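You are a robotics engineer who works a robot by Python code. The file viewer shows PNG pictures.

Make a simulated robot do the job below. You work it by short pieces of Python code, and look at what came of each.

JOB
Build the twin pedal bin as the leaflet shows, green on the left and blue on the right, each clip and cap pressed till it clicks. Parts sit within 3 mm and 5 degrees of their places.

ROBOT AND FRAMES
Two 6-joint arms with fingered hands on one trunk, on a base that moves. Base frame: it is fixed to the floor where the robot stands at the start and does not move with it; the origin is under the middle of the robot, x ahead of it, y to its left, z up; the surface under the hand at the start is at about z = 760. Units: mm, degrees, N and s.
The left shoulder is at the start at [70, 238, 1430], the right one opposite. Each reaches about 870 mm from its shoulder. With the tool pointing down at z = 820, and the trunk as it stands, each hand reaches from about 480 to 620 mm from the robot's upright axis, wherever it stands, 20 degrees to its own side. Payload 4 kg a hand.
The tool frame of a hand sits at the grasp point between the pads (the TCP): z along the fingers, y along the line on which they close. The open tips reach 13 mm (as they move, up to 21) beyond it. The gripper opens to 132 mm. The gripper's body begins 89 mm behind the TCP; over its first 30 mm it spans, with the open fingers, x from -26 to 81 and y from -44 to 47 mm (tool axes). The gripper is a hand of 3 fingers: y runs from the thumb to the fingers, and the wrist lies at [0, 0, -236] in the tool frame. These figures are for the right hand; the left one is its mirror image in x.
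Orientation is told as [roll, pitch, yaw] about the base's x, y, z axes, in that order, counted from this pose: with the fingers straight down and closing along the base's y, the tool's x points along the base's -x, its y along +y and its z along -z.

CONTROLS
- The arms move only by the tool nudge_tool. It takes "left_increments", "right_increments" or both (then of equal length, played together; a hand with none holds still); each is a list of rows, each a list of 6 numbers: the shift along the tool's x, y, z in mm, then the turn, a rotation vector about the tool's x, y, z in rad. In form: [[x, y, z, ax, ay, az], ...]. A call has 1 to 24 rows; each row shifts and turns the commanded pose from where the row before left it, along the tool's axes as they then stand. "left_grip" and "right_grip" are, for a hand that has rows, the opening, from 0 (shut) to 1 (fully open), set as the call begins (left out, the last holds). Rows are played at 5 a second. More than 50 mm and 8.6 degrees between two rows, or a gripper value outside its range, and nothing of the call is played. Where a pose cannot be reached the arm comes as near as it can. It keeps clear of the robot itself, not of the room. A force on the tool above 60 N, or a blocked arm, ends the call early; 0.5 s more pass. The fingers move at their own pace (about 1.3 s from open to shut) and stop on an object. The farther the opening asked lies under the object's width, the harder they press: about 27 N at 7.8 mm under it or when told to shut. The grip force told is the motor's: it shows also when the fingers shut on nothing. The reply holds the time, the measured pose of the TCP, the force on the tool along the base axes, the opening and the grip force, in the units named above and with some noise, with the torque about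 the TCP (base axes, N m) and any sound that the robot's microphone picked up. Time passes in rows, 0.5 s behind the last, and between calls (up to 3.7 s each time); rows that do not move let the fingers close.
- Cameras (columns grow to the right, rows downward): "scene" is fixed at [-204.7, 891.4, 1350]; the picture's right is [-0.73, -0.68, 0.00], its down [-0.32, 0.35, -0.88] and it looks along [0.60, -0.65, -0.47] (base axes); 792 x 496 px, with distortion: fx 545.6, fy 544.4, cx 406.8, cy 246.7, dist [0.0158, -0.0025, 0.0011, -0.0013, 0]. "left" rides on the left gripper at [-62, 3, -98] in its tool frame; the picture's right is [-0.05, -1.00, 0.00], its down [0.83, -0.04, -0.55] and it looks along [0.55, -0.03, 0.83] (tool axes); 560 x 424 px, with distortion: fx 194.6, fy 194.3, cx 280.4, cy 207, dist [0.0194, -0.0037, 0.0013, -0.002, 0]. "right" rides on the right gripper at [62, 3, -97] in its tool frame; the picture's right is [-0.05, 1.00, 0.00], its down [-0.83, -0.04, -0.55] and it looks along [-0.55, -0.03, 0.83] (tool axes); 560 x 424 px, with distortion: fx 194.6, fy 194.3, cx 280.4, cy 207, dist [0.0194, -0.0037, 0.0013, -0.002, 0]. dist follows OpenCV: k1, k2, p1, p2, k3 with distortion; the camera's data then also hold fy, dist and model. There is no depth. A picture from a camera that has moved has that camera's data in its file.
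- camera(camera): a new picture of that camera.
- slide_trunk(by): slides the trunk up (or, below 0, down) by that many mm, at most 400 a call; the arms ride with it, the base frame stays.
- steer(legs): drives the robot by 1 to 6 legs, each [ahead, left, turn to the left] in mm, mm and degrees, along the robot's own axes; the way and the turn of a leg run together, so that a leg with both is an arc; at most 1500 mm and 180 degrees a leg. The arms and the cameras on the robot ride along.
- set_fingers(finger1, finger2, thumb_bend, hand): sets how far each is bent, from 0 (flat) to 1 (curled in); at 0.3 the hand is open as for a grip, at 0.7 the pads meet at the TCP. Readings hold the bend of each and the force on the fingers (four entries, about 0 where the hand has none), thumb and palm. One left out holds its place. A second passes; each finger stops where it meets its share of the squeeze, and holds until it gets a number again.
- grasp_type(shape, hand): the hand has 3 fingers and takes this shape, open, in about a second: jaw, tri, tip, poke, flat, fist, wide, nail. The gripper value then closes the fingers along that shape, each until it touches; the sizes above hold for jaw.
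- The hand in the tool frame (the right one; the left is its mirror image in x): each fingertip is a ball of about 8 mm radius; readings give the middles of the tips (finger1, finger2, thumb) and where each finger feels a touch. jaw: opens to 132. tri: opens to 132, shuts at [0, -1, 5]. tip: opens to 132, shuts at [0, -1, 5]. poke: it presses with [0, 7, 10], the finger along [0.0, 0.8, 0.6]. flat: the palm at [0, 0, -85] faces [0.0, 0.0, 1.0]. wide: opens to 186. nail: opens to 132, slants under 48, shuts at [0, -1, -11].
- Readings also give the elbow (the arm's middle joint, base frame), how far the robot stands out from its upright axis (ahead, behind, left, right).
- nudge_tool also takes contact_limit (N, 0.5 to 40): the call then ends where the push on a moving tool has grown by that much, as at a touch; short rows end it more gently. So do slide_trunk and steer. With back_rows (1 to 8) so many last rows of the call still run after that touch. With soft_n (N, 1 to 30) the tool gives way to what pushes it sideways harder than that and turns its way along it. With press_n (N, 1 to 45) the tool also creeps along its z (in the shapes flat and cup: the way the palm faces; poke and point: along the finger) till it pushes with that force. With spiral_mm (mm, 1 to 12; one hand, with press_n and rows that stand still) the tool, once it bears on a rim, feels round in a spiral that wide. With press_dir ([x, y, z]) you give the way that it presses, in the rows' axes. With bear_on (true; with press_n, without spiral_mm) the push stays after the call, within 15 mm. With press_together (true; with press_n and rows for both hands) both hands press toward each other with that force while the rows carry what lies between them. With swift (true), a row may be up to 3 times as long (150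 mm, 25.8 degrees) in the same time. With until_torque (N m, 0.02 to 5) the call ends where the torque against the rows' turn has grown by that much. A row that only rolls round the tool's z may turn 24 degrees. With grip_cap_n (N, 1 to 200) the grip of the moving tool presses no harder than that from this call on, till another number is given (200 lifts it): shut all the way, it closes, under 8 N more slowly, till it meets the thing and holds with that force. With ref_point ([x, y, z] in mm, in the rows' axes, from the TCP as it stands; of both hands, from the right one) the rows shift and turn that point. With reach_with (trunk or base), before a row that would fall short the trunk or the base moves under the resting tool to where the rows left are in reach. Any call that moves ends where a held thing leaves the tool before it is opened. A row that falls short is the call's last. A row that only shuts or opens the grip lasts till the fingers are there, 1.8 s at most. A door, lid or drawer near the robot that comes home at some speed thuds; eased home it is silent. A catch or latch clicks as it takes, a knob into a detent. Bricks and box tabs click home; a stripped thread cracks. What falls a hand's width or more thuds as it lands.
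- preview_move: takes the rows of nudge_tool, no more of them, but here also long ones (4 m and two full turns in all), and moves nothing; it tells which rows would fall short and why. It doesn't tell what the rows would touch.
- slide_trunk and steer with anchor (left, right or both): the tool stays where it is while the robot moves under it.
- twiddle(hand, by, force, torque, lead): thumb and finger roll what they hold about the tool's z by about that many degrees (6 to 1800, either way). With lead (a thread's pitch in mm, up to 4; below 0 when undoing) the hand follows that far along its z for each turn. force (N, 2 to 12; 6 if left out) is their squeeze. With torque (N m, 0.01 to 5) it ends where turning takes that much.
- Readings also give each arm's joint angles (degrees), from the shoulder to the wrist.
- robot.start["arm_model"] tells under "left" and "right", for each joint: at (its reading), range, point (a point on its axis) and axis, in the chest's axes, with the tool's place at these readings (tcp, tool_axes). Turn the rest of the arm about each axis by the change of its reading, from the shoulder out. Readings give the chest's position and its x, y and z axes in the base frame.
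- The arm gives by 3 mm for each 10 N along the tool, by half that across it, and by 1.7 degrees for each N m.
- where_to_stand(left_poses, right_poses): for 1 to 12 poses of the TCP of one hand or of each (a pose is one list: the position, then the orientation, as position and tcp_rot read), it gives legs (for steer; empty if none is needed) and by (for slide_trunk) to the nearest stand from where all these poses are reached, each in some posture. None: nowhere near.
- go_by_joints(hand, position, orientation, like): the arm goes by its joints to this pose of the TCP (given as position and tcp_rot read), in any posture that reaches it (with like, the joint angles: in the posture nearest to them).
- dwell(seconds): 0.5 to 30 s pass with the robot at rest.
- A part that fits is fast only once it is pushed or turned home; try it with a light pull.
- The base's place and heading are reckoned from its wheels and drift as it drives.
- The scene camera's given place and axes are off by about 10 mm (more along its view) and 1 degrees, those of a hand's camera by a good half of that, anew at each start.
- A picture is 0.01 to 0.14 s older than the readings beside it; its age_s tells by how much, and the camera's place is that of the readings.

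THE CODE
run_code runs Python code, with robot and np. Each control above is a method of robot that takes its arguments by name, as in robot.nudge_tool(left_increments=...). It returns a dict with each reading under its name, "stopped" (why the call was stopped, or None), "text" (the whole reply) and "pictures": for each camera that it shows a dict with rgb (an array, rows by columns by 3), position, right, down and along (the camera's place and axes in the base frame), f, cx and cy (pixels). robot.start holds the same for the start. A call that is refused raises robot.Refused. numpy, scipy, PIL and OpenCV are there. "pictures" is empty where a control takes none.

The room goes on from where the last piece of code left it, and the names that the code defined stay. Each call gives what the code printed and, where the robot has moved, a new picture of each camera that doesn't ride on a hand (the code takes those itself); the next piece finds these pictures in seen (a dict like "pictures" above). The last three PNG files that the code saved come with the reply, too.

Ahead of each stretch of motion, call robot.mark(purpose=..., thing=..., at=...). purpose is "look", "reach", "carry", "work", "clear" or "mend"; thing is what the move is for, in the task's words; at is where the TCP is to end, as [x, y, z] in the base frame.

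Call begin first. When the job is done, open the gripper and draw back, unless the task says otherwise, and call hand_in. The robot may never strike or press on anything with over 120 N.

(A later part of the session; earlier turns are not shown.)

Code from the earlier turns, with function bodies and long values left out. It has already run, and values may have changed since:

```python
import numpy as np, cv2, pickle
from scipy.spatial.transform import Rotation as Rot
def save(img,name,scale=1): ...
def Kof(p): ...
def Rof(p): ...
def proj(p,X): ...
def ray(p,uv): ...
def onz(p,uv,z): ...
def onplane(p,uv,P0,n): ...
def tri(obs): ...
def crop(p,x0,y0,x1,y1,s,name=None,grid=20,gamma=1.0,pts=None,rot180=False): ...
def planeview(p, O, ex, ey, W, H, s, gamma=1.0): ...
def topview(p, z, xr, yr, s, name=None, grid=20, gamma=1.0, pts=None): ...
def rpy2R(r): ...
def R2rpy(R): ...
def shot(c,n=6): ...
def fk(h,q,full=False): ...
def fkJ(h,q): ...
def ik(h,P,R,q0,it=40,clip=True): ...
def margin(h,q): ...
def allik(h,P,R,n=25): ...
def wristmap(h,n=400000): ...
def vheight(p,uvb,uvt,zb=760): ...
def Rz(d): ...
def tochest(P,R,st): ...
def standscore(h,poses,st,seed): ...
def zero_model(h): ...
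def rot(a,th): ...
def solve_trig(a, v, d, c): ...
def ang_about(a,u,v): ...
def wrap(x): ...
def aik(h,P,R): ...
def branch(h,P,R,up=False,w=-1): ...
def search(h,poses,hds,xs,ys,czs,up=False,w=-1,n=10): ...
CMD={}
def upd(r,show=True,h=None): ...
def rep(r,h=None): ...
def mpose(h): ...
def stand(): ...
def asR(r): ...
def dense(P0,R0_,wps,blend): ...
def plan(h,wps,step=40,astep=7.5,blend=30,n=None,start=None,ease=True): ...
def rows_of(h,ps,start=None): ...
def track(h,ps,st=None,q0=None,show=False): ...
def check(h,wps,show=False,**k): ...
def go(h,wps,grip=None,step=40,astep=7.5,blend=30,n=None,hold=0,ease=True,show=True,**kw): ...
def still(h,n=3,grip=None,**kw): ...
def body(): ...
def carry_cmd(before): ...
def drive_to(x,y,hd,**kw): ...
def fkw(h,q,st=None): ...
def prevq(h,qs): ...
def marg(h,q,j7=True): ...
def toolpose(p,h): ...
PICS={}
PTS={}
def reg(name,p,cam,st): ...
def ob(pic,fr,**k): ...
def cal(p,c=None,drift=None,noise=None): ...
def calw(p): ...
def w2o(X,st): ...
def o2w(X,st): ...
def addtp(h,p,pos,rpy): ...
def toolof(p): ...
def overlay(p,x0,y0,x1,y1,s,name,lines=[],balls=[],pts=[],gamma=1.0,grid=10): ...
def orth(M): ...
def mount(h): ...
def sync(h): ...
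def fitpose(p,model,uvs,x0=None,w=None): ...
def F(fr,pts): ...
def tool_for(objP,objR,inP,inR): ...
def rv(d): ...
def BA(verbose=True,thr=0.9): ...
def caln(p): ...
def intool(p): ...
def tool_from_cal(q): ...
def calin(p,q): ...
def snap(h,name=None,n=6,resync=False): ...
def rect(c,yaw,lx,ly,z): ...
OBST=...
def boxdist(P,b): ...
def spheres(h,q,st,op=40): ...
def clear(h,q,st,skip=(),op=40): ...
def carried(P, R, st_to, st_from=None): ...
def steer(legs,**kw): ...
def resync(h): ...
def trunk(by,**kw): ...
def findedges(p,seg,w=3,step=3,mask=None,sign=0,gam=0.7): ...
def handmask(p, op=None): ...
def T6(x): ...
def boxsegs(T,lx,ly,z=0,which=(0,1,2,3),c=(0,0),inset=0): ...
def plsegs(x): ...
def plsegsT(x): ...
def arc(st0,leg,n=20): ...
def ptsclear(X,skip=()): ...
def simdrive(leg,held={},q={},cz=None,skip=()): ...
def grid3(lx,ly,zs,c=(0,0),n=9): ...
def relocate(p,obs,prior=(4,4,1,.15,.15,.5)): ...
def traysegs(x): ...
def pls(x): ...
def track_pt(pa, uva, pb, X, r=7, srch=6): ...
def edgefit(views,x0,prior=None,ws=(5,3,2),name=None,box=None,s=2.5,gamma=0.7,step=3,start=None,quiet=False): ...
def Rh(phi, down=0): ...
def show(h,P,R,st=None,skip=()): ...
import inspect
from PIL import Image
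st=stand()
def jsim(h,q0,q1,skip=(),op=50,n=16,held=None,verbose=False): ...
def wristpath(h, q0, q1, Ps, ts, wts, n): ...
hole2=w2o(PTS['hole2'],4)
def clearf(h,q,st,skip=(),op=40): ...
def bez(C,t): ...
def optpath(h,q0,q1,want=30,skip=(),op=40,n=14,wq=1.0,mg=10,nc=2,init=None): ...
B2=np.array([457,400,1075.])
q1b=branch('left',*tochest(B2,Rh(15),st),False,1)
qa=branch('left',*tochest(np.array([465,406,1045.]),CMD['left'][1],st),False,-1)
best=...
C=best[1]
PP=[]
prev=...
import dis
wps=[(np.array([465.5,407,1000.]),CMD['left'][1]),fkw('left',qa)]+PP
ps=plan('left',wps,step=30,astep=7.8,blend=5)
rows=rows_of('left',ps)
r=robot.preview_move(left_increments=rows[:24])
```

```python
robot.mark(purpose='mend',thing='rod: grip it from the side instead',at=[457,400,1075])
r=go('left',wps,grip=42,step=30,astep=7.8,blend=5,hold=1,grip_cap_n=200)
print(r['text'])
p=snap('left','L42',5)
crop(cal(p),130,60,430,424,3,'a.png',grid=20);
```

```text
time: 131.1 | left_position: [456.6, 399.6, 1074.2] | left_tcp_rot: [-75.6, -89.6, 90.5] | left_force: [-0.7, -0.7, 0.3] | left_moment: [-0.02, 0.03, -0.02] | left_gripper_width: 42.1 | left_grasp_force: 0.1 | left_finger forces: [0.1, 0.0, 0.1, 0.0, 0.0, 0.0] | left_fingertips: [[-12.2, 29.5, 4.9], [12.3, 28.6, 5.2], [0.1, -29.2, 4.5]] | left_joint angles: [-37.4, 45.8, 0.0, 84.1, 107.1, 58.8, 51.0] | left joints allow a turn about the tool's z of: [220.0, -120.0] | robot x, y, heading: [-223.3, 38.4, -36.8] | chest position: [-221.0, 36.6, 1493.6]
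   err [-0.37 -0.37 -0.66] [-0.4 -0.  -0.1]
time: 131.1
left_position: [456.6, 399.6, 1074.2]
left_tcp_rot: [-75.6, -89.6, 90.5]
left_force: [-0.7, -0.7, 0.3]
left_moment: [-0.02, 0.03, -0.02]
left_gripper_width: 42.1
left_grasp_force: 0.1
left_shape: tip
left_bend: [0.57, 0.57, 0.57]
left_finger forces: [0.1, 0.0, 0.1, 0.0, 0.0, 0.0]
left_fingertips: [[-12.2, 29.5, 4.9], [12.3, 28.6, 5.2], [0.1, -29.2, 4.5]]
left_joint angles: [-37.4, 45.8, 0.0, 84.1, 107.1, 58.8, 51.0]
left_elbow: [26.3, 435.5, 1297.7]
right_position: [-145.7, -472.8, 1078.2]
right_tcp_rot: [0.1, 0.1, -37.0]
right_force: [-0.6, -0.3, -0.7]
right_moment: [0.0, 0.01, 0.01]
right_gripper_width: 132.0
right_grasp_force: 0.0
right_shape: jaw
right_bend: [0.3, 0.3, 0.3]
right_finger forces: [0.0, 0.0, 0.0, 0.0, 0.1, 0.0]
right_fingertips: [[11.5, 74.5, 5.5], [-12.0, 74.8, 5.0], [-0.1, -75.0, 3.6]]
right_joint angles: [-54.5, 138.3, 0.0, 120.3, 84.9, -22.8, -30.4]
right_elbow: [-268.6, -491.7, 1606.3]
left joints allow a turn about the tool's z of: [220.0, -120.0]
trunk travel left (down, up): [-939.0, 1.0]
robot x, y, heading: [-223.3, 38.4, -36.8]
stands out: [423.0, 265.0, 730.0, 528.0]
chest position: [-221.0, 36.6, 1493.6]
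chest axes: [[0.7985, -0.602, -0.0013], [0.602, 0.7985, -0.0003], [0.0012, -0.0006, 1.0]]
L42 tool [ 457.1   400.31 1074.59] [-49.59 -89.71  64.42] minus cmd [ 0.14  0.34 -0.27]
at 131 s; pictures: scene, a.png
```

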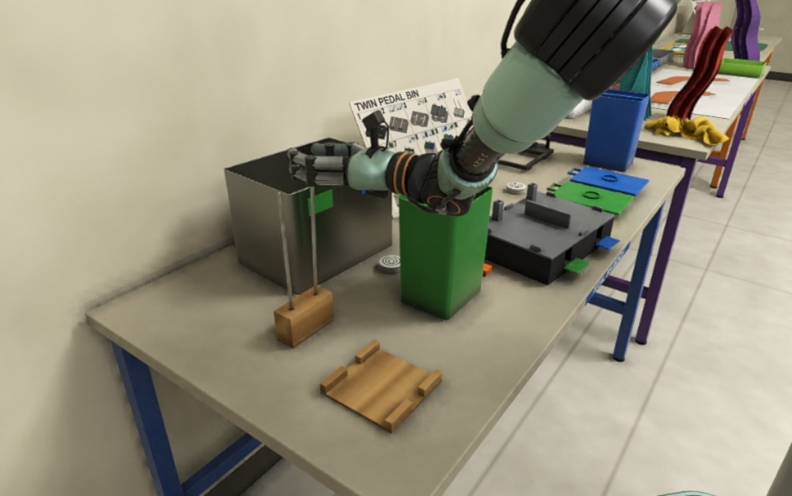

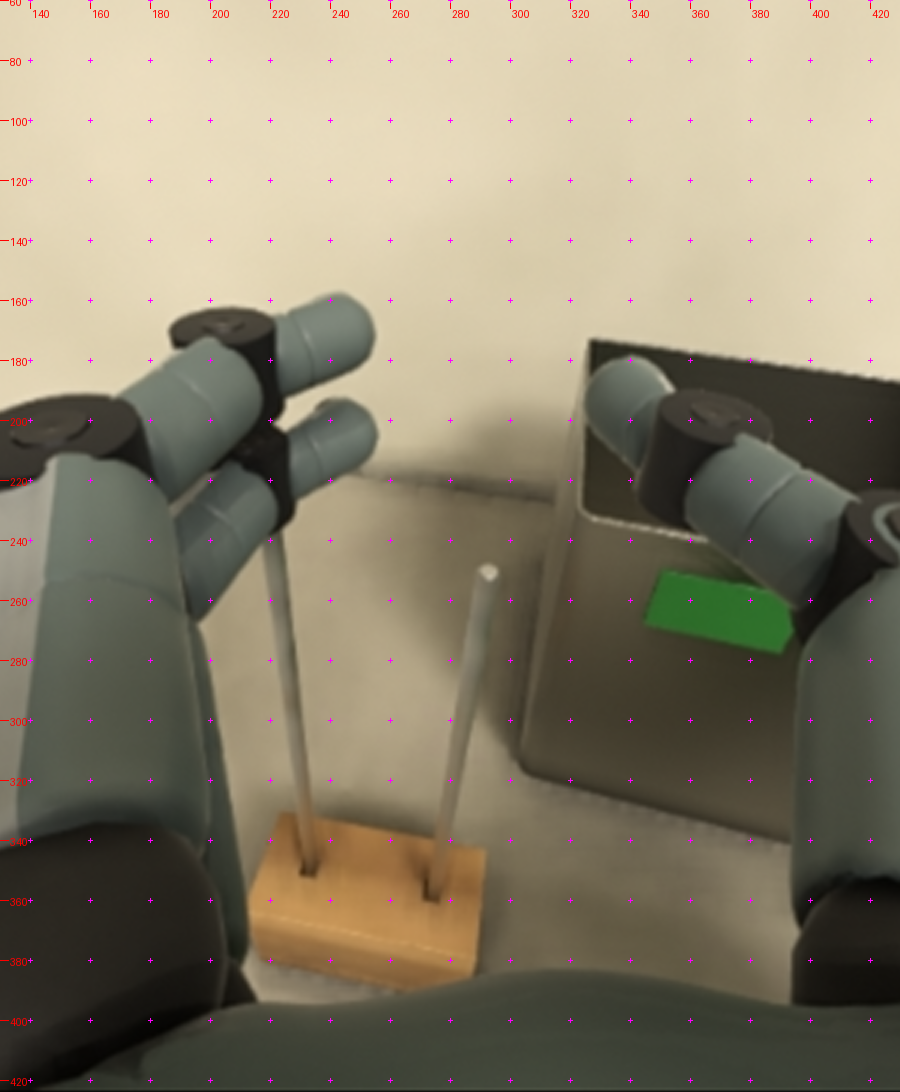

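```python
q=cal(p)
crop(q,215,235,315,375,8,'a.png',grid=10)
print('top',onz(q,[(292.7,250.5)],1026), onz(q,[(292.7,250.5)],1023))
print('hole2',onz(q,[(274,355.8)],819.5),'hole1',onz(q,[(233,348)],819.5))
print(proj(q,[hole2,w2o(PTS['hole1'],4)]))
q41=cal(PICS['L41']); print(onz(q41,[(341.5,276.5)],1026),onz(q41,[(287,362)],1026))
print(tri([(q,(292.7,250.5)),(q41,(341.5,276.5))]))
```

```text
top [ 460.72  394.72 1026.  ] [ 463.61  395.04 1023.  ]
hole2 [465.74 402.71 819.5 ] hole1 [459.37 459.07 819.5 ]
[[275.3  356.23]
 [234.76 348.58]]
[ 457.42  395.11 1026.  ] [ 461.46  455.63 1026.  ]
(array([ 458.59,  394.06, 1027.56]), [0.9, 2.4])
at 131 s; pictures: a.png
```

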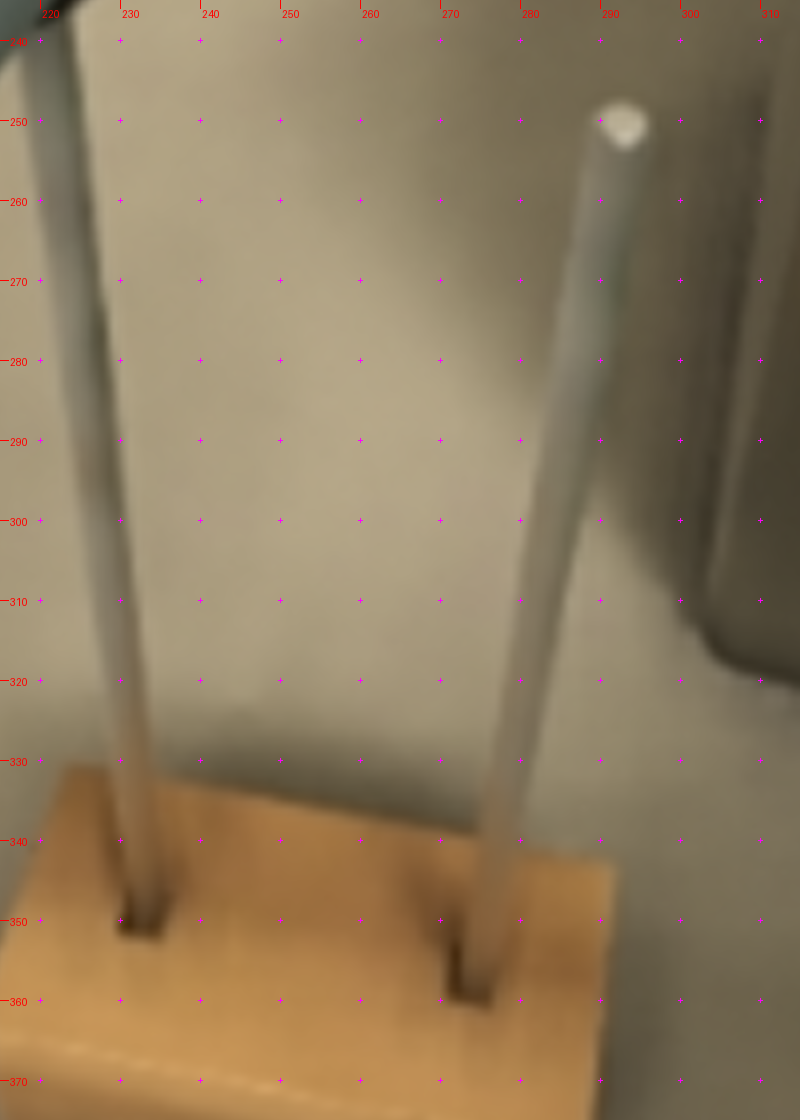

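```python
def Rrod(phi,ax):
    # tool x along the rod (pointing down), tool z toward heading phi
    x=-np.array(ax,float)/np.linalg.norm(ax); z=np.array([np.cos(np.radians(phi)),np.sin(np.radians(phi)),0]); z-=x*(z@x); z/=np.linalg.norm(z)
    return np.c_[x,np.cross(z,x),z]
print(Rh(15).round(2), Rrod(15,[0,0,1]).round(2))
top=np.array([460.3,394.7,1026]); foot=np.array([465.2,401.6,819.5]); ax=(top-foot)/np.linalg.norm(top-foot)
G=foot+ax*(960-819.5)/ax[2]; Rg=Rrod(15,ax); Pg=G-Rg[:,2]*4.6
print(G,Pg); show('left',Pg,Rg,skip=('rod2',))
robot.mark(purpose='reach',thing='rod for the right (blue) side',at=Pg.round().tolist())
r=go('left',[(Pg+ax*75,Rg),(Pg,Rg)],grip=32,step=35,hold=1)
p=snap('left','L43',5); q=cal(p)
overlay(q,200,50,360,400,3,'a.png',lines=[[top,foot]],pts=[G],grid=20)
```

```text
[[-0.   -0.26  0.97]
 [-0.    0.97  0.26]
 [-1.    0.   -0.  ]] [[-0.   -0.26  0.97]
 [-0.    0.97  0.26]
 [-1.    0.    0.  ]]
[461.87 396.91 960.  ] [457.42 395.72 959.85]
    [-11.  28.   0.  41.  69.  55.  75.] 19 (27, 'rod1', 'dist')
    [ -11.   28.    0.   41. -111.  -55. -105.] 19 (27, 'rod1', 'dist')
time: 132.5 | left_position: [458.0, 393.7, 956.1] | left_tcp_rot: [144.8, -87.5, -130.2] | left_force: [-0.4, 0.0, 0.2] | left_moment: [-0.02, -0.02, 0.02] | left_gripper_width: 31.6 | left_grasp_force: 0.0 | left_finger forces: [0.1, 0.0, 0.1, 0.0, 0.0, 0.0] | left_fingertips: [[-12.0, 23.9, 4.5], [12.2, 25.1, 5.5], [0.7, -24.8, 4.2]] | left_joint angles: [-10.8, 27.8, 0.0, 40.4, 68.2, 55.5, 75.9] | left joints allow a turn about the tool's z of: [240.0, -90.0] | robot x, y, heading: [-223.3, 38.4, -36.8] | chest position: [-220.1, 36.5, 1493.5]
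   err [ 0.58 -2.02 -3.75] [ 0.01 -0.24 -0.38]
L43 tool [457.45 394.84 955.8 ] [ 142.38  -87.54 -127.61] minus cmd [ 0.03 -0.87 -4.06]
at 133 s; pictures: scene, a.png
```

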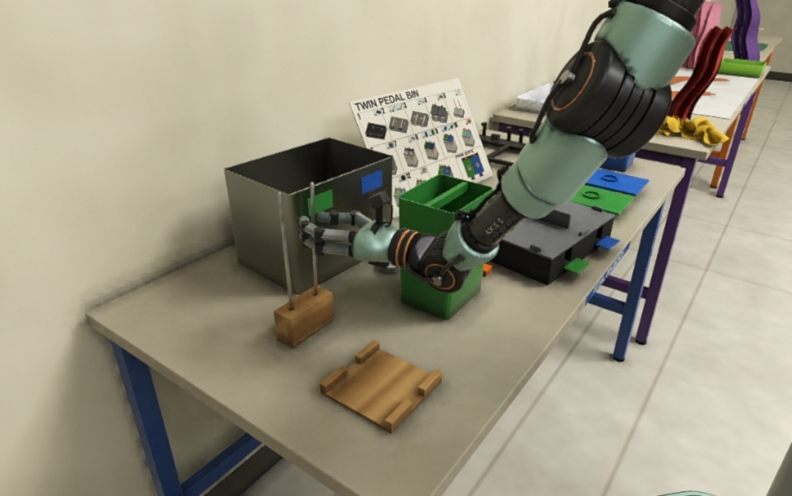

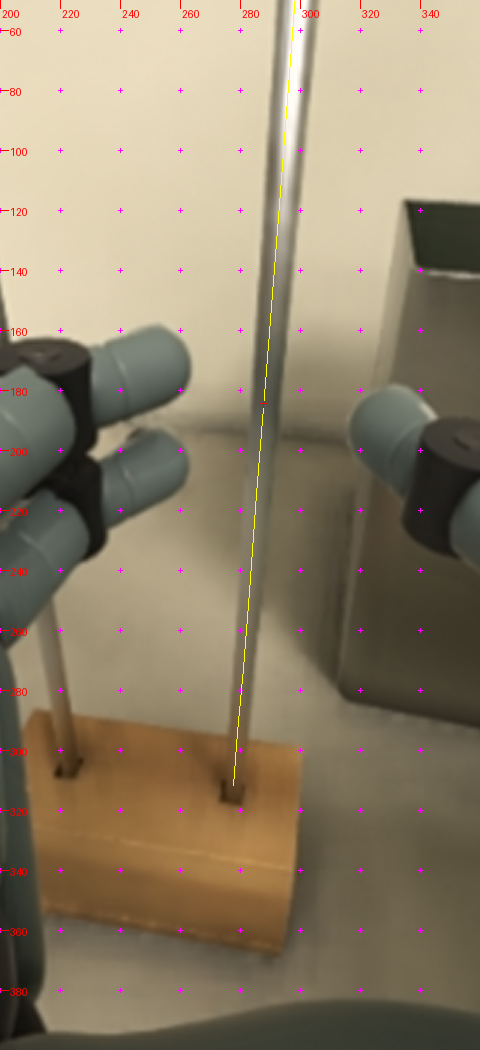

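```python
p=snap('left','L43',5); q=cal(p)
overlay(q,260,0,340,100,8,'a.png',lines=[[top,foot]],pts=[G],grid=10)
overlay(q,240,280,320,340,8,'b.png',lines=[[top,foot]],pts=[G],grid=10)
print(proj(q,[top,foot]))
```

```text
L43 tool [457.45 394.84 955.8 ] [ 142.38  -87.54 -127.61] minus cmd [ 0.03 -0.87 -4.06]
[[299.13  39.06]
 [277.91 311.72]]
at 133 s; pictures: a.png, b.png
```

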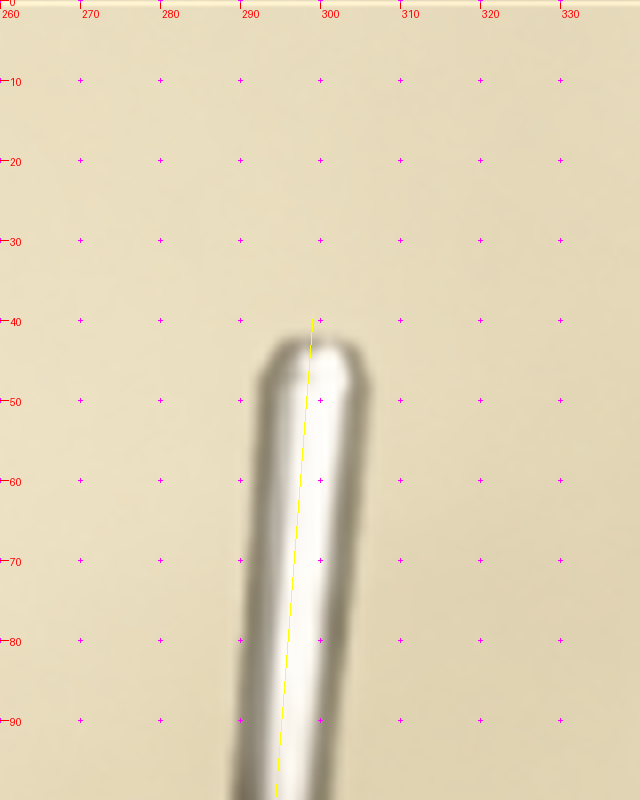

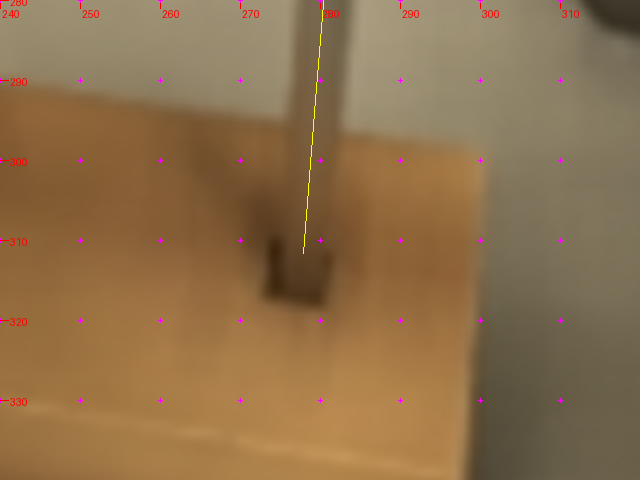

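```python
robot.mark(purpose='reach',thing='rod for the right (blue) side',at=Pg.round().tolist())
r=still('left',3,grip=0,grip_cap_n=20)
print(r['left_bend'],r.get('left_touch'))
p=snap('left','L44',5); q=cal(p)
overlay(q,200,20,360,400,3,'a.png',lines=[[top,foot]],pts=[G],grid=20)
```

```text
time: 134.4 | left_position: [464.4, 394.6, 958.4] | left_tcp_rot: [145.4, -87.6, -130.6] | left_force: [10.0, 1.7, 0.0] | left_mean force: [1.31, -0.03, -0.17] | left_moment: [0.04, 0.0, -0.07] | left_gripper_width: 0.6 | left_grasp_force: 20.1 | left_finger forces: [6.3, 6.7, 0.1, 0.0, 13.6, 0.1] | left_fingertips: [[-12.3, 7.2, 3.5], [11.6, 6.9, 5.2], [0.7, -5.0, 2.3]] | left_touch: [[-10.7, 4.3, 0.4], [11.5, 3.9, 0.0], [0.5, 0.0, -1.1]] | left_joint angles: [-10.6, 28.1, 0.0, 40.5, 68.4, 55.2, 75.8] | left joints allow a turn about the tool's z of: [240.0, -90.0] | robot x, y, heading: [-223.2, 38.4, -36.8] | chest position: [-217.8, 36.9, 1491.8]
[0.71, 0.71, 0.72] [[-10.7, 4.3, 0.4], [11.5, 3.9, 0.0], [0.5, 0.0, -1.1]]
L44 tool [462.1  394.86 957.94] [ 143.42  -87.69 -128.67] minus cmd [ 4.68 -0.86 -1.92]
at 134 s; pictures: scene, a.png
```

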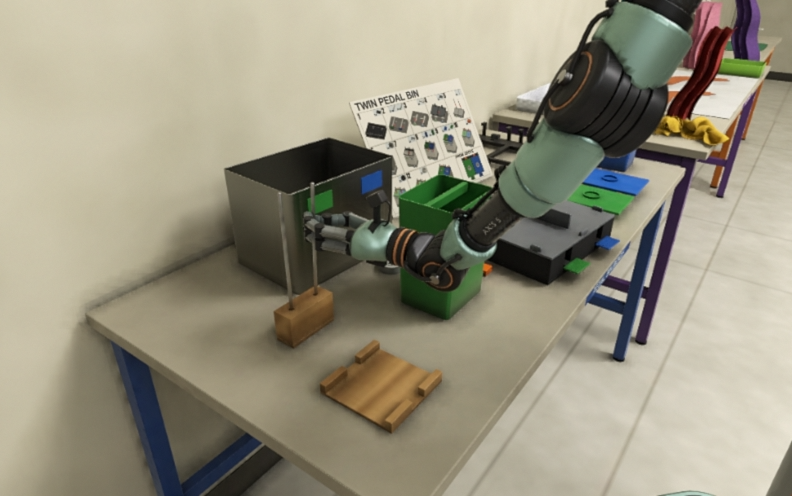

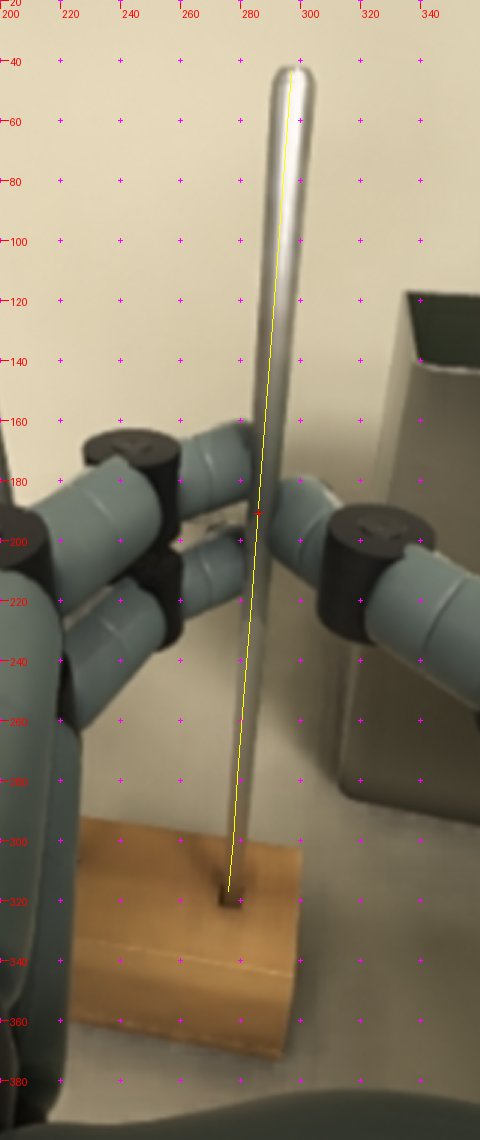

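```python
r=upd(robot.dwell(seconds=0.6))
print(r['left_bend'],r.get('left_touch'))
p=snap('left','L45',5); q=cal(p); T=intool(p)
tips=np.array(r['left_fingertips'])
overlay(T,230,140,350,250,8,'a.png',balls=[(t,6.3) for t in tips]+[(t,8) for t in tips],lines=[[(-40,1,-2),(40,1,-2)]],pts=r['left_touch'],grid=10)
```

```text
time: 135.0 | left_position: [464.9, 395.6, 959.0] | left_tcp_rot: [146.5, -87.6, -131.7] | left_force: [10.4, 0.6, 0.9] | left_mean force: [10.21, 0.89, 0.32] | left_moment: [-0.02, 0.01, 0.01] | left_gripper_width: 0.1 | left_grasp_force: 19.5 | left_finger forces: [6.9, 6.9, 0.0, 0.1, 14.4, 0.1] | left_fingertips: [[-12.0, 5.9, 3.6], [11.9, 5.4, 4.0], [-0.5, -4.0, 2.0]] | left_touch: [[-11.7, 4.1, -1.0], [10.5, 3.3, -0.6], [0.1, -0.2, -1.5]] | left_joint angles: [-10.5, 28.2, 0.0, 40.4, 68.4, 55.2, 76.0] | right_position: [-144.0, -472.8, 1079.0] | right_tcp_rot: [0.0, 0.2, -37.0] | right_force: [0.5, -0.1, 0.5] | right_mean force: [0.25, 0.27, 0.26] | right_moment: [0.0, 0.01, -0.03] | right_gripper_width: 132.0 | right_grasp_force: 0.0 | right_finger forces: [0.0, 0.0, 0.1, 0.0, 0.1, 0.1] | right_fingertips: [[11.5, 74.5, 5.5], [-12.0, 74.8, 5.0], [-0.1, -75.0, 3.6]] | right_joint angles: [-54.3, 138.0, 0.0, 120.5, 84.4, -23.0, -30.1] | robot x, y, heading: [-223.2, 38.4, -36.8] | chest position: [-217.1, 36.9, 1493.3]
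[0.71, 0.71, 0.72] [[-11.7, 4.1, -1.0], [10.5, 3.3, -0.6], [0.1, -0.2, -1.5]]
L45 tool [464.5  395.17 958.74] [ 144.18  -87.71 -129.4 ] minus cmd [ 7.08 -0.55 -1.11]
at 135 s; pictures: scene, a.png
```

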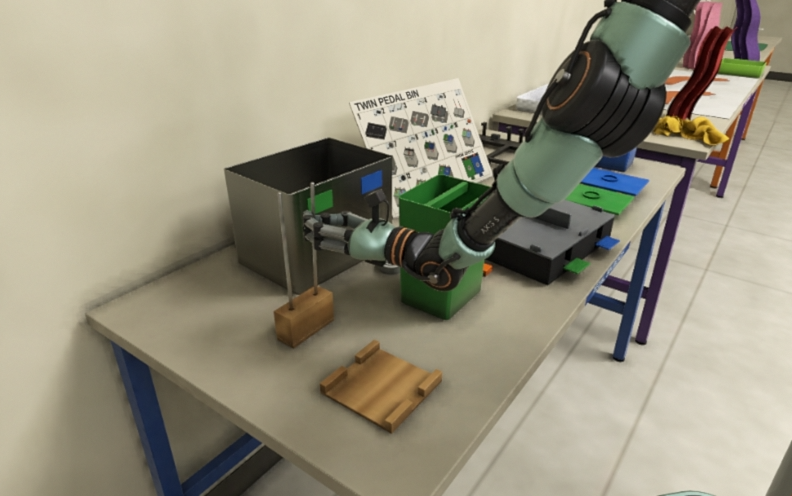

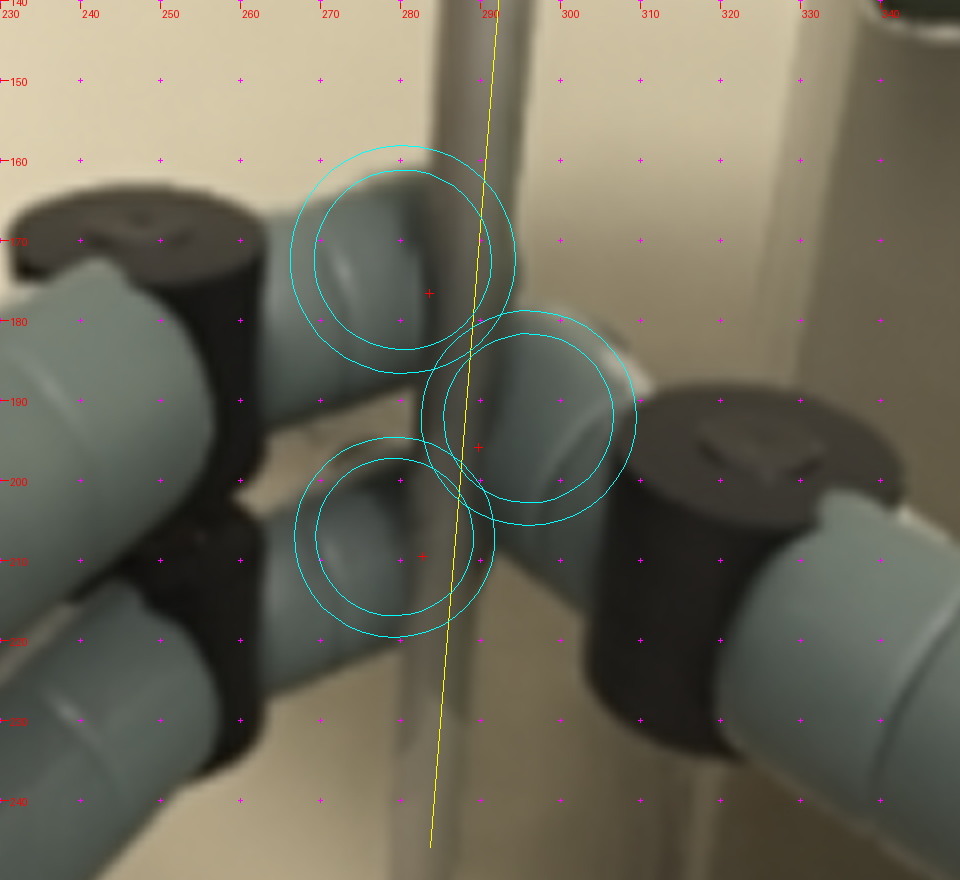

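```python
for k in PICS:
    if k.startswith('L') and 'tips' in PICS[k]: print(k,np.array(PICS[k]['tips'])[:,1:].round(1).tolist())
```

```text
L4 [[31.0, 4.8], [30.7, 5.0], [-30.7, 4.0]]
L5 [[16.8, 4.8], [16.3, 6.0], [-16.9, 2.5]]
L6 [[16.8, 4.8], [16.3, 6.0], [-16.9, 2.5]]
L7 [[16.8, 4.8], [16.3, 6.0], [-16.9, 2.5]]
L8 [[16.8, 4.8], [14.8, 5.2], [-16.9, 2.5]]
L9 [[26.8, 5.4], [26.4, 5.5], [-26.8, 3.7]]
L10 [[30.1, 5.5], [31.2, 4.7], [-32.0, 4.4]]
L11 [[14.9, 4.7], [15.0, 5.9], [-17.8, 4.1]]
L12 [[14.9, 4.7], [15.0, 5.9], [-17.8, 4.1]]
L13 [[14.9, 4.7], [15.0, 5.9], [-17.8, 4.1]]
L14 [[26.1, 4.8], [26.2, 5.2], [-26.5, 4.4]]
L15 [[48.1, 4.9], [48.0, 5.6], [-48.6, 4.9]]
L16 [[45.4, 5.6], [44.8, 4.7], [-45.8, 4.8]]
L17 [[37.6, 6.2], [17.2, 3.9], [-29.0, 3.1]]
L18 [[38.1, 4.5], [18.0, 3.0], [-29.0, 3.1]]
L19 [[38.1, 4.5], [18.8, 3.8], [-29.0, 3.1]]
L20 [[38.1, 4.5], [18.8, 3.6], [-29.0, 3.1]]
L21 [[37.9, 4.5], [18.8, 3.6], [-28.9, 4.1]]
L22 [[40.6, 4.0], [40.5, 5.0], [-41.0, 3.9]]
L23 [[24.8, 5.1], [26.3, 4.9], [-26.7, 4.0]]
L24 [[13.4, 5.7], [14.0, 5.3], [-12.8, 3.0]]
L25 [[14.4, 4.5], [13.4, 4.7], [-12.8, 3.0]]
L26 [[14.4, 4.5], [13.4, 4.7], [-12.8, 3.0]]
L27 [[22.0, 4.8], [21.6, 5.0], [-23.4, 3.9]]
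L28 [[27.5, 5.1], [28.3, 5.9], [-29.4, 4.4]]
L29 [[27.5, 5.1], [28.3, 5.9], [-29.4, 4.4]]
L30 [[8.0, 4.3], [8.2, 5.0], [-10.8, 2.6]]
L31 [[8.0, 4.3], [8.2, 5.0], [-10.2, 3.6]]
L32 [[8.0, 4.3], [8.2, 5.0], [-10.3, 2.7]]
L33 [[8.0, 4.3], [8.2, 5.0], [-8.8, 3.2]]
L34 [[8.0, 4.3], [8.2, 5.0], [-8.8, 3.2]]
L35 [[8.0, 4.3], [8.2, 5.0], [-10.1, 3.8]]
L36 [[28.9, 5.1], [27.4, 4.3], [-28.5, 4.0]]
L37 [[72.4, 5.8], [72.9, 6.2], [-74.9, 5.9]]
L38 [[18.3, 4.7], [17.2, 4.7], [-19.9, 3.9]]
L39 [[18.3, 4.7], [17.2, 4.7], [-19.9, 3.9]]
L40 [[1.7, 3.8], [4.3, 4.7], [-4.4, 2.9]]
L41 [[1.7, 3.8], [4.3, 4.7], [-4.4, 2.9]]
L42 [[29.5, 4.9], [28.6, 5.2], [-29.2, 4.5]]
L43 [[23.9, 4.5], [25.1, 5.5], [-24.8, 4.2]]
L44 [[7.2, 3.5], [6.9, 5.2], [-5.0, 2.3]]
L45 [[5.9, 3.6], [5.4, 4.0], [-4.0, 2.0]]
at 135 s; pictures: none, as the robot has not moved
```

```python
def side(ims,name):
    W=sum(i.width for i in ims); H=max(i.height for i in ims); o=Image.new('RGB',(W,H)); x=0
    for i in ims: o.paste(i,(x,0)); x+=i.width
    o.save(name)
side([crop(PICS[k],170,130,410,290,3,None,20,0.8) for k in ['L31','L45']],'a.png')
side([crop(PICS[k],150,130,430,290,2.6,None,20,0.8) for k in ['L36','L42']],'b.png')
T=intool(PICS['L45'])
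print(onplane(T,[(247.5,167.5)],[-21,0,0],[1,0,0]),onplane(T,[(321,196.5)],[-9,0,0],[1,0,0]))
```

```text
[-21.    21.85 -12.85] [ -9.   -14.3  -16.46]
at 135 s; pictures: a.png, b.png
```

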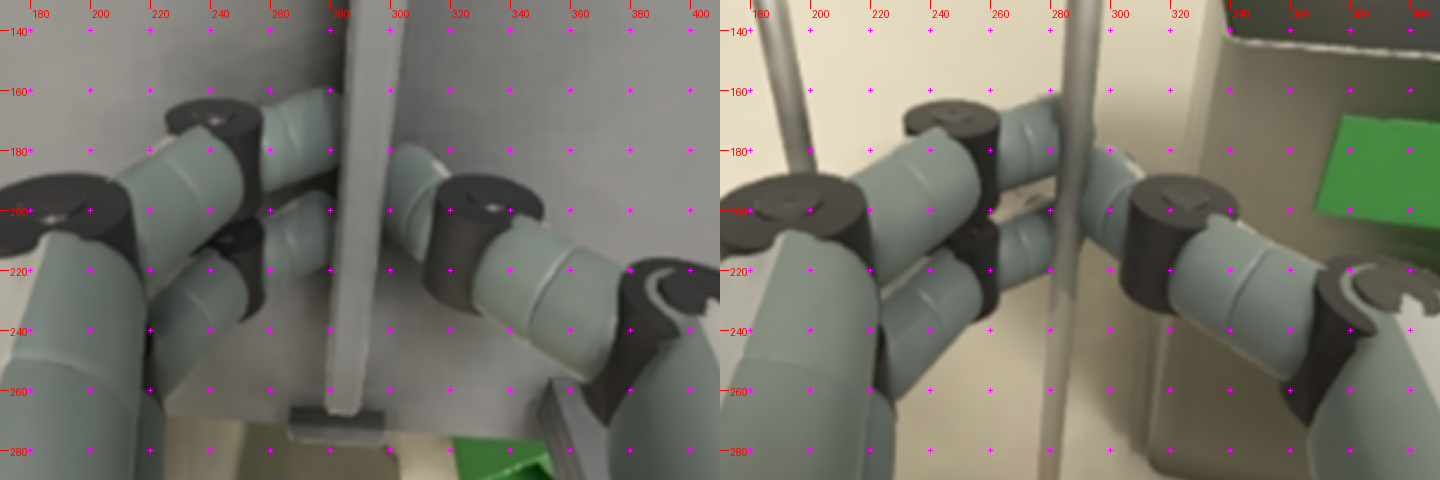

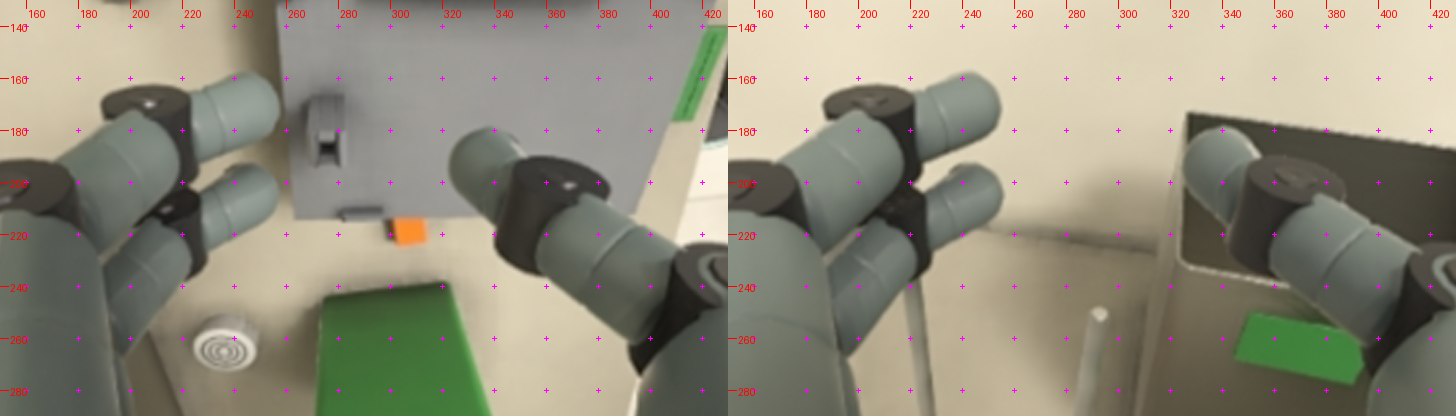

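```python
P0,R0=CMD['left']
Pg2=P0-R0[:,2]*2.5+R0[:,1]*1.0
robot.mark(purpose='mend',thing='rod: grip again on the fingertips',at=Pg2.round().tolist())
r=go('left',[(Pg2,R0)],grip=14,n=2,hold=3)
p=snap('left','L46',5); q=cal(p); T=intool(p)
overlay(q,200,20,360,400,3,'a.png',lines=[[top,foot]],pts=[G],grid=20)
side([crop(PICS[k],270,25,330,75,10,None,10) for k in ['L43','L45','L46']],'b.png')
side([crop(PICS[k],250,290,310,340,10,None,10) for k in ['L43','L45','L46']],'c.png')
```

```text
time: 136.4 | left_position: [456.6, 395.3, 957.6] | left_tcp_rot: [142.8, -87.6, -127.9] | left_force: [-0.6, 0.5, 0.5] | left_mean force: [0.72, -0.05, 0.17] | left_moment: [-0.01, -0.02, 0.02] | left_gripper_width: 14.2 | left_grasp_force: 0.1 | left_finger forces: [0.0, 0.0, 0.2, 0.0, 0.0, 0.0] | left_fingertips: [[-11.8, 15.2, 6.0], [12.4, 14.6, 4.5], [-0.3, -16.3, 4.1]] | left_joint angles: [-11.5, 28.0, 0.0, 41.2, 68.8, 55.4, 75.5] | left joints allow a turn about the tool's z of: [240.0, -90.0] | robot x, y, heading: [-223.5, 38.4, -36.8] | chest position: [-221.5, 36.7, 1492.9]
   err [ 1.85 -0.74 -2.2 ] [ 13.08 -91.15  10.41]
L46 tool [455.74 395.35 957.8 ] [ 163.52    3.09 -167.06] minus cmd [ 0.99 -0.69 -2.  ]
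at 136 s; pictures: scene, a.png, b.png, c.png
```

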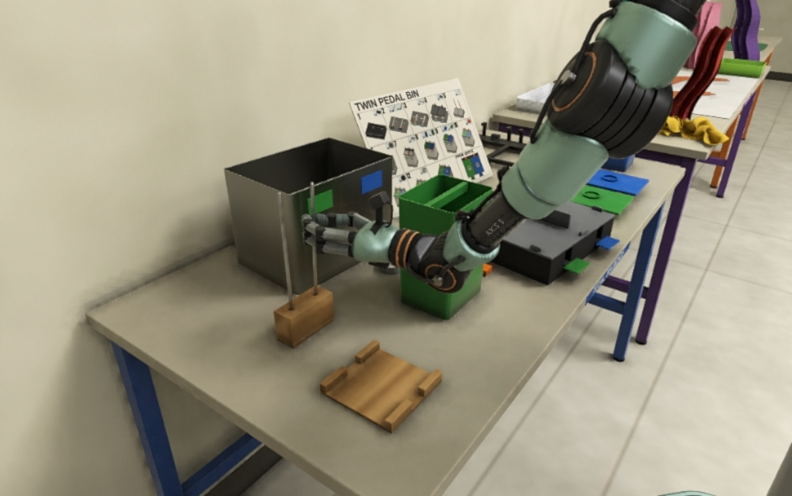

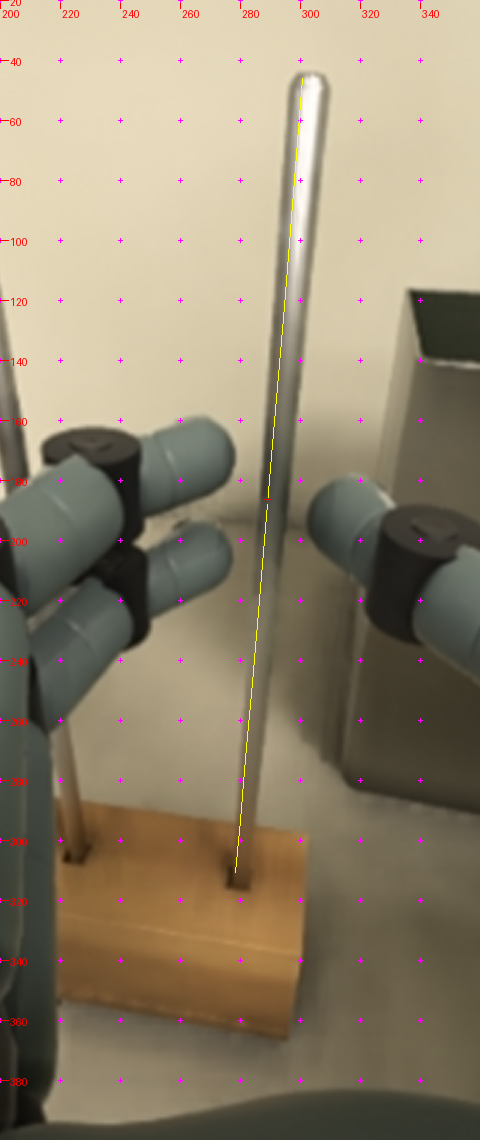

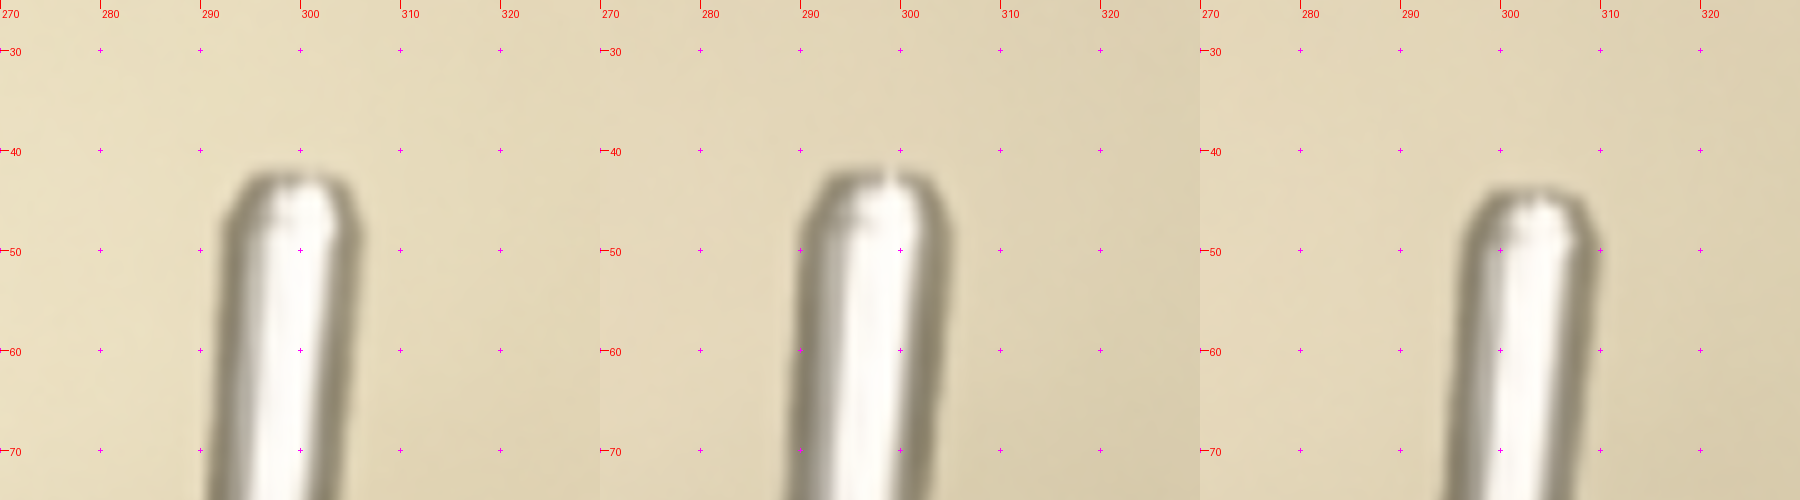

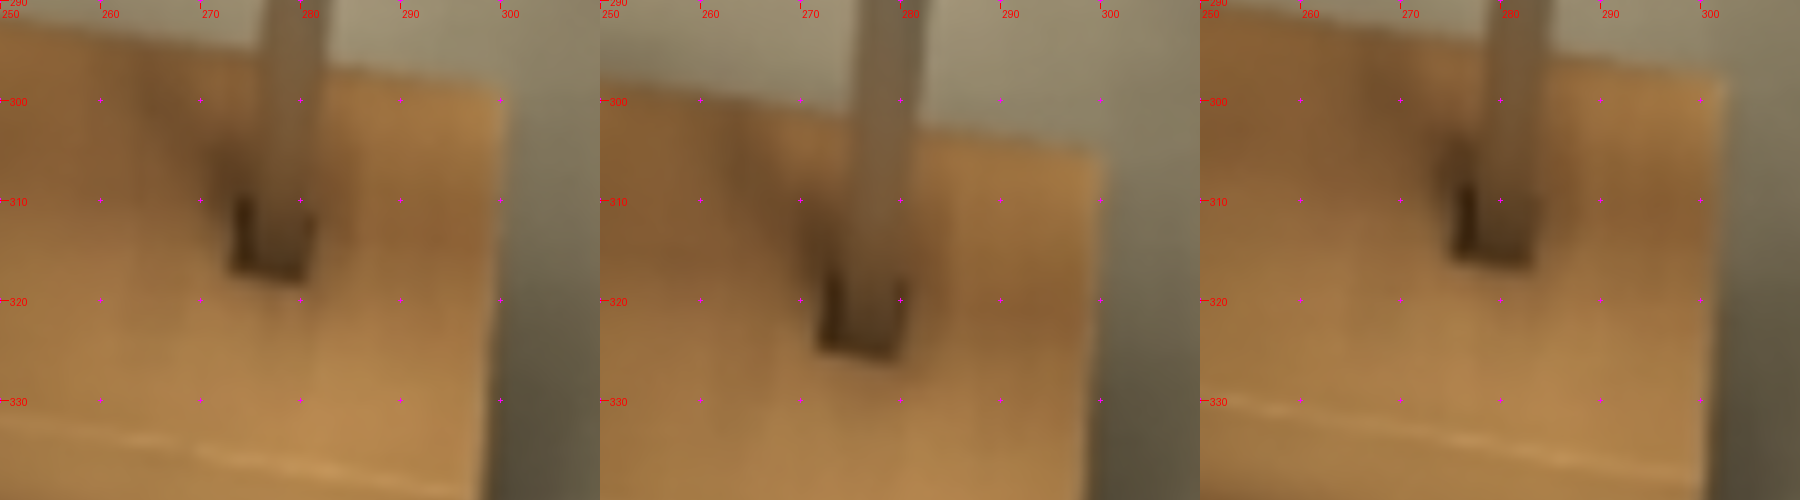

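```python
R0=np.diag([-1.,1,-1])
import types,builtins
def gl(f):
    out=set()
    def rec(c):
        for i in dis.get_instructions(c):
            if i.opname=='LOAD_GLOBAL': out.add(i.argval)
        for k in c.co_consts:
            if isinstance(k,types.CodeType): rec(k)
    rec(f.__code__); return out
used=set()
for n,f in list(globals().items()):
    if isinstance(f,types.FunctionType) and f.__globals__ is globals(): used|=gl(f)
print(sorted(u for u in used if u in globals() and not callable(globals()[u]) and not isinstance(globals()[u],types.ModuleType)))
print(R2rpy(CMD['left'][1]),rpy2R([0,0,0]),mpose('left'))
def rodwidth(p,v0,v1,uc):
    g=np.float32(p['rgb']).mean(2); out=[]
    for v in range(v0,v1):
        c=int(round(uc(v))); row=g[v,c-14:c+15]; L,Rr=row[:4].mean(),row[-4:].mean()
        il=np.argmin(row[:14]); ir=14+np.argmin(row[14:])
        xl=np.interp(-(L+row[il])/2,-row[2:il+1],np.arange(2,il+1)); xr=np.interp((Rr+row[ir])/2,row[ir:-2],np.arange(ir,27))
        out.append((xr-xl,c-14+(xl+xr)/2))
    return np.mean(out,0)
for k,u0,u1 in [('L43',299,291),('L45',297.5,290),('L46',303,295)]:
    print(k,[rodwidth(PICS[k],a,a+20,lambda v:np.interp(v,[50,150],[u0,u1])).round(2) for a in (55,80,105,130)])
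```

```text
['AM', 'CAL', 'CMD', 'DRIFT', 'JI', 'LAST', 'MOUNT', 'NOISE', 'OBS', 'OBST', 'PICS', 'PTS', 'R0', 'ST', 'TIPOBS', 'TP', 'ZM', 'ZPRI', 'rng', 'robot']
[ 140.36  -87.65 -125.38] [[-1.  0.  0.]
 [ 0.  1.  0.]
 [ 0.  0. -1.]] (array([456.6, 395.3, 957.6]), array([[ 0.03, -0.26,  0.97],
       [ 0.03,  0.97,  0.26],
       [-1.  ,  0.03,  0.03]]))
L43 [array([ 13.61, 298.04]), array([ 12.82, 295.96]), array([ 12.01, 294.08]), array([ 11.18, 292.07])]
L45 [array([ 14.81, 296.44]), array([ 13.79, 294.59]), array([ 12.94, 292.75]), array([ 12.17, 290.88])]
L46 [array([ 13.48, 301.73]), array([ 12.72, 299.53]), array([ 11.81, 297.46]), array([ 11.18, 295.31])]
at 136 s; pictures: none, as the robot has not moved
```

```python
r=still('left',5,grip=0,grip_cap_n=6)
print(r['left_bend'],r.get('left_touch'))
p=snap('left','L47',5)
print([rodwidth(p,a,a+20,lambda v:np.interp(v,[50,150],[302,294])).round(2) for a in (55,80,105,130)])
side([crop(PICS[k],240,30,340,330,3,None,20) for k in ['L46','L47']],'a.png')
```

```text
time: 138.2 | left_position: [456.8, 395.3, 957.8] | left_tcp_rot: [142.4, -87.6, -127.7] | left_force: [0.6, -0.1, -0.4] | left_mean force: [-0.03, 0.08, 0.17] | left_moment: [0.03, 0.01, -0.02] | left_gripper_width: 2.6 | left_grasp_force: 6.1 | left_finger forces: [2.5, 3.2, 0.0, 0.0, 5.8, 0.0] | left_fingertips: [[-12.5, 8.0, 4.6], [11.8, 7.7, 6.2], [0.0, -10.8, 4.1]] | left_touch: [[-12.6, 2.1, 4.3], [11.3, 2.1, 4.4], [0.6, -3.8, 4.3]] | left_joint angles: [-11.5, 28.0, 0.0, 41.2, 68.9, 55.4, 75.5] | left joints allow a turn about the tool's z of: [240.0, -90.0] | robot x, y, heading: [-223.3, 38.4, -36.8] | chest position: [-221.5, 36.7, 1492.9]
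[0.7, 0.7, 0.68] [[-12.6, 2.1, 4.3], [11.3, 2.1, 4.4], [0.6, -3.8, 4.3]]
L47 tool [456.03 395.49 957.79] [ 140.8   -87.71 -125.88] minus cmd [ 1.27 -0.55 -2.02]
[array([ 13.63, 302.91]), array([ 12.76, 300.57]), array([ 11.98, 298.42]), array([ 11.21, 296.13])]
at 138 s; pictures: scene, a.png
```

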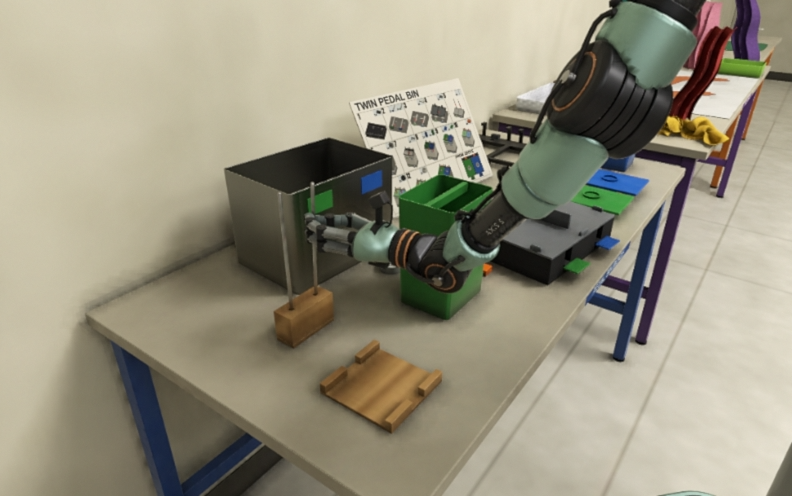

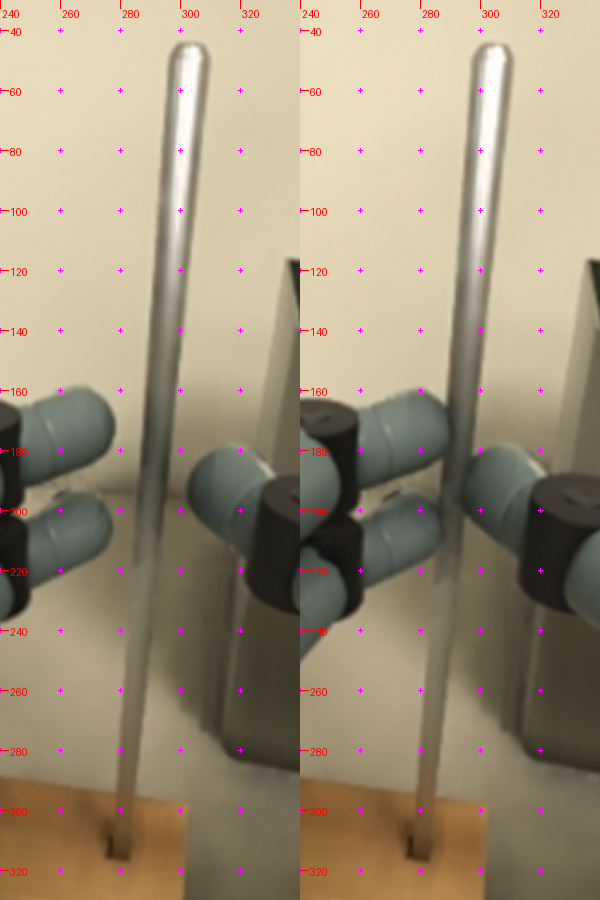

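```python
Pc,Rc=CMD['left']
robot.mark(purpose='carry',thing='rod for the right (blue) side',at=[388,-198,1075])
r=go('left',[(Pc+ax*35,Rc)],step=12,hold=2)
print(r['left_bend'],r.get('left_touch'))
p=snap('left','L48',5)
print([rodwidth(p,a,a+20,lambda v:np.interp(v,[50,150],[303,295])).round(2) for a in (55,80,105,130)])
side([crop(PICS[k],240,30,340,350,3,None,20) for k in ['L47','L48']],'a.png')
```

```text
time: 139.5 | left_position: [454.8, 396.7, 992.5] | left_tcp_rot: [141.5, -87.6, -126.6] | left_force: [-0.6, -0.3, -0.5] | left_mean force: [-0.06, 0.12, -0.37] | left_moment: [0.0, 0.03, 0.03] | left_gripper_width: 2.6 | left_grasp_force: 5.7 | left_finger forces: [2.6, 3.1, 0.0, 0.1, 5.6, 0.0] | left_fingertips: [[-12.5, 8.0, 4.6], [11.8, 7.7, 6.2], [0.0, -10.8, 4.1]] | left_touch: [[-11.8, 1.6, 3.8], [11.3, 2.1, 5.0], [-0.6, -4.8, 3.8]] | left_joint angles: [-20.8, 31.8, 0.0, 58.3, 81.1, 54.2, 64.6] | left joints allow a turn about the tool's z of: [230.0, -100.0] | robot x, y, heading: [-223.3, 38.4, -36.8] | chest position: [-221.6, 36.8, 1492.9]
   err [ 0.88  1.83 -2.27] [ 0.02 -0.07 -0.08]
[0.7, 0.7, 0.68] [[-11.8, 1.6, 3.8], [11.3, 2.1, 5.0], [-0.6, -4.8, 3.8]]
L48 tool [454.43 396.69 991.99] [ 139.6   -87.67 -124.72] minus cmd [ 0.51  1.82 -2.78]
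[array([ 13.66, 302.4 ]), array([ 12.77, 300.16]), array([ 11.97, 298.08]), array([ 11.19, 295.86])]
at 140 s; pictures: scene, a.png
```

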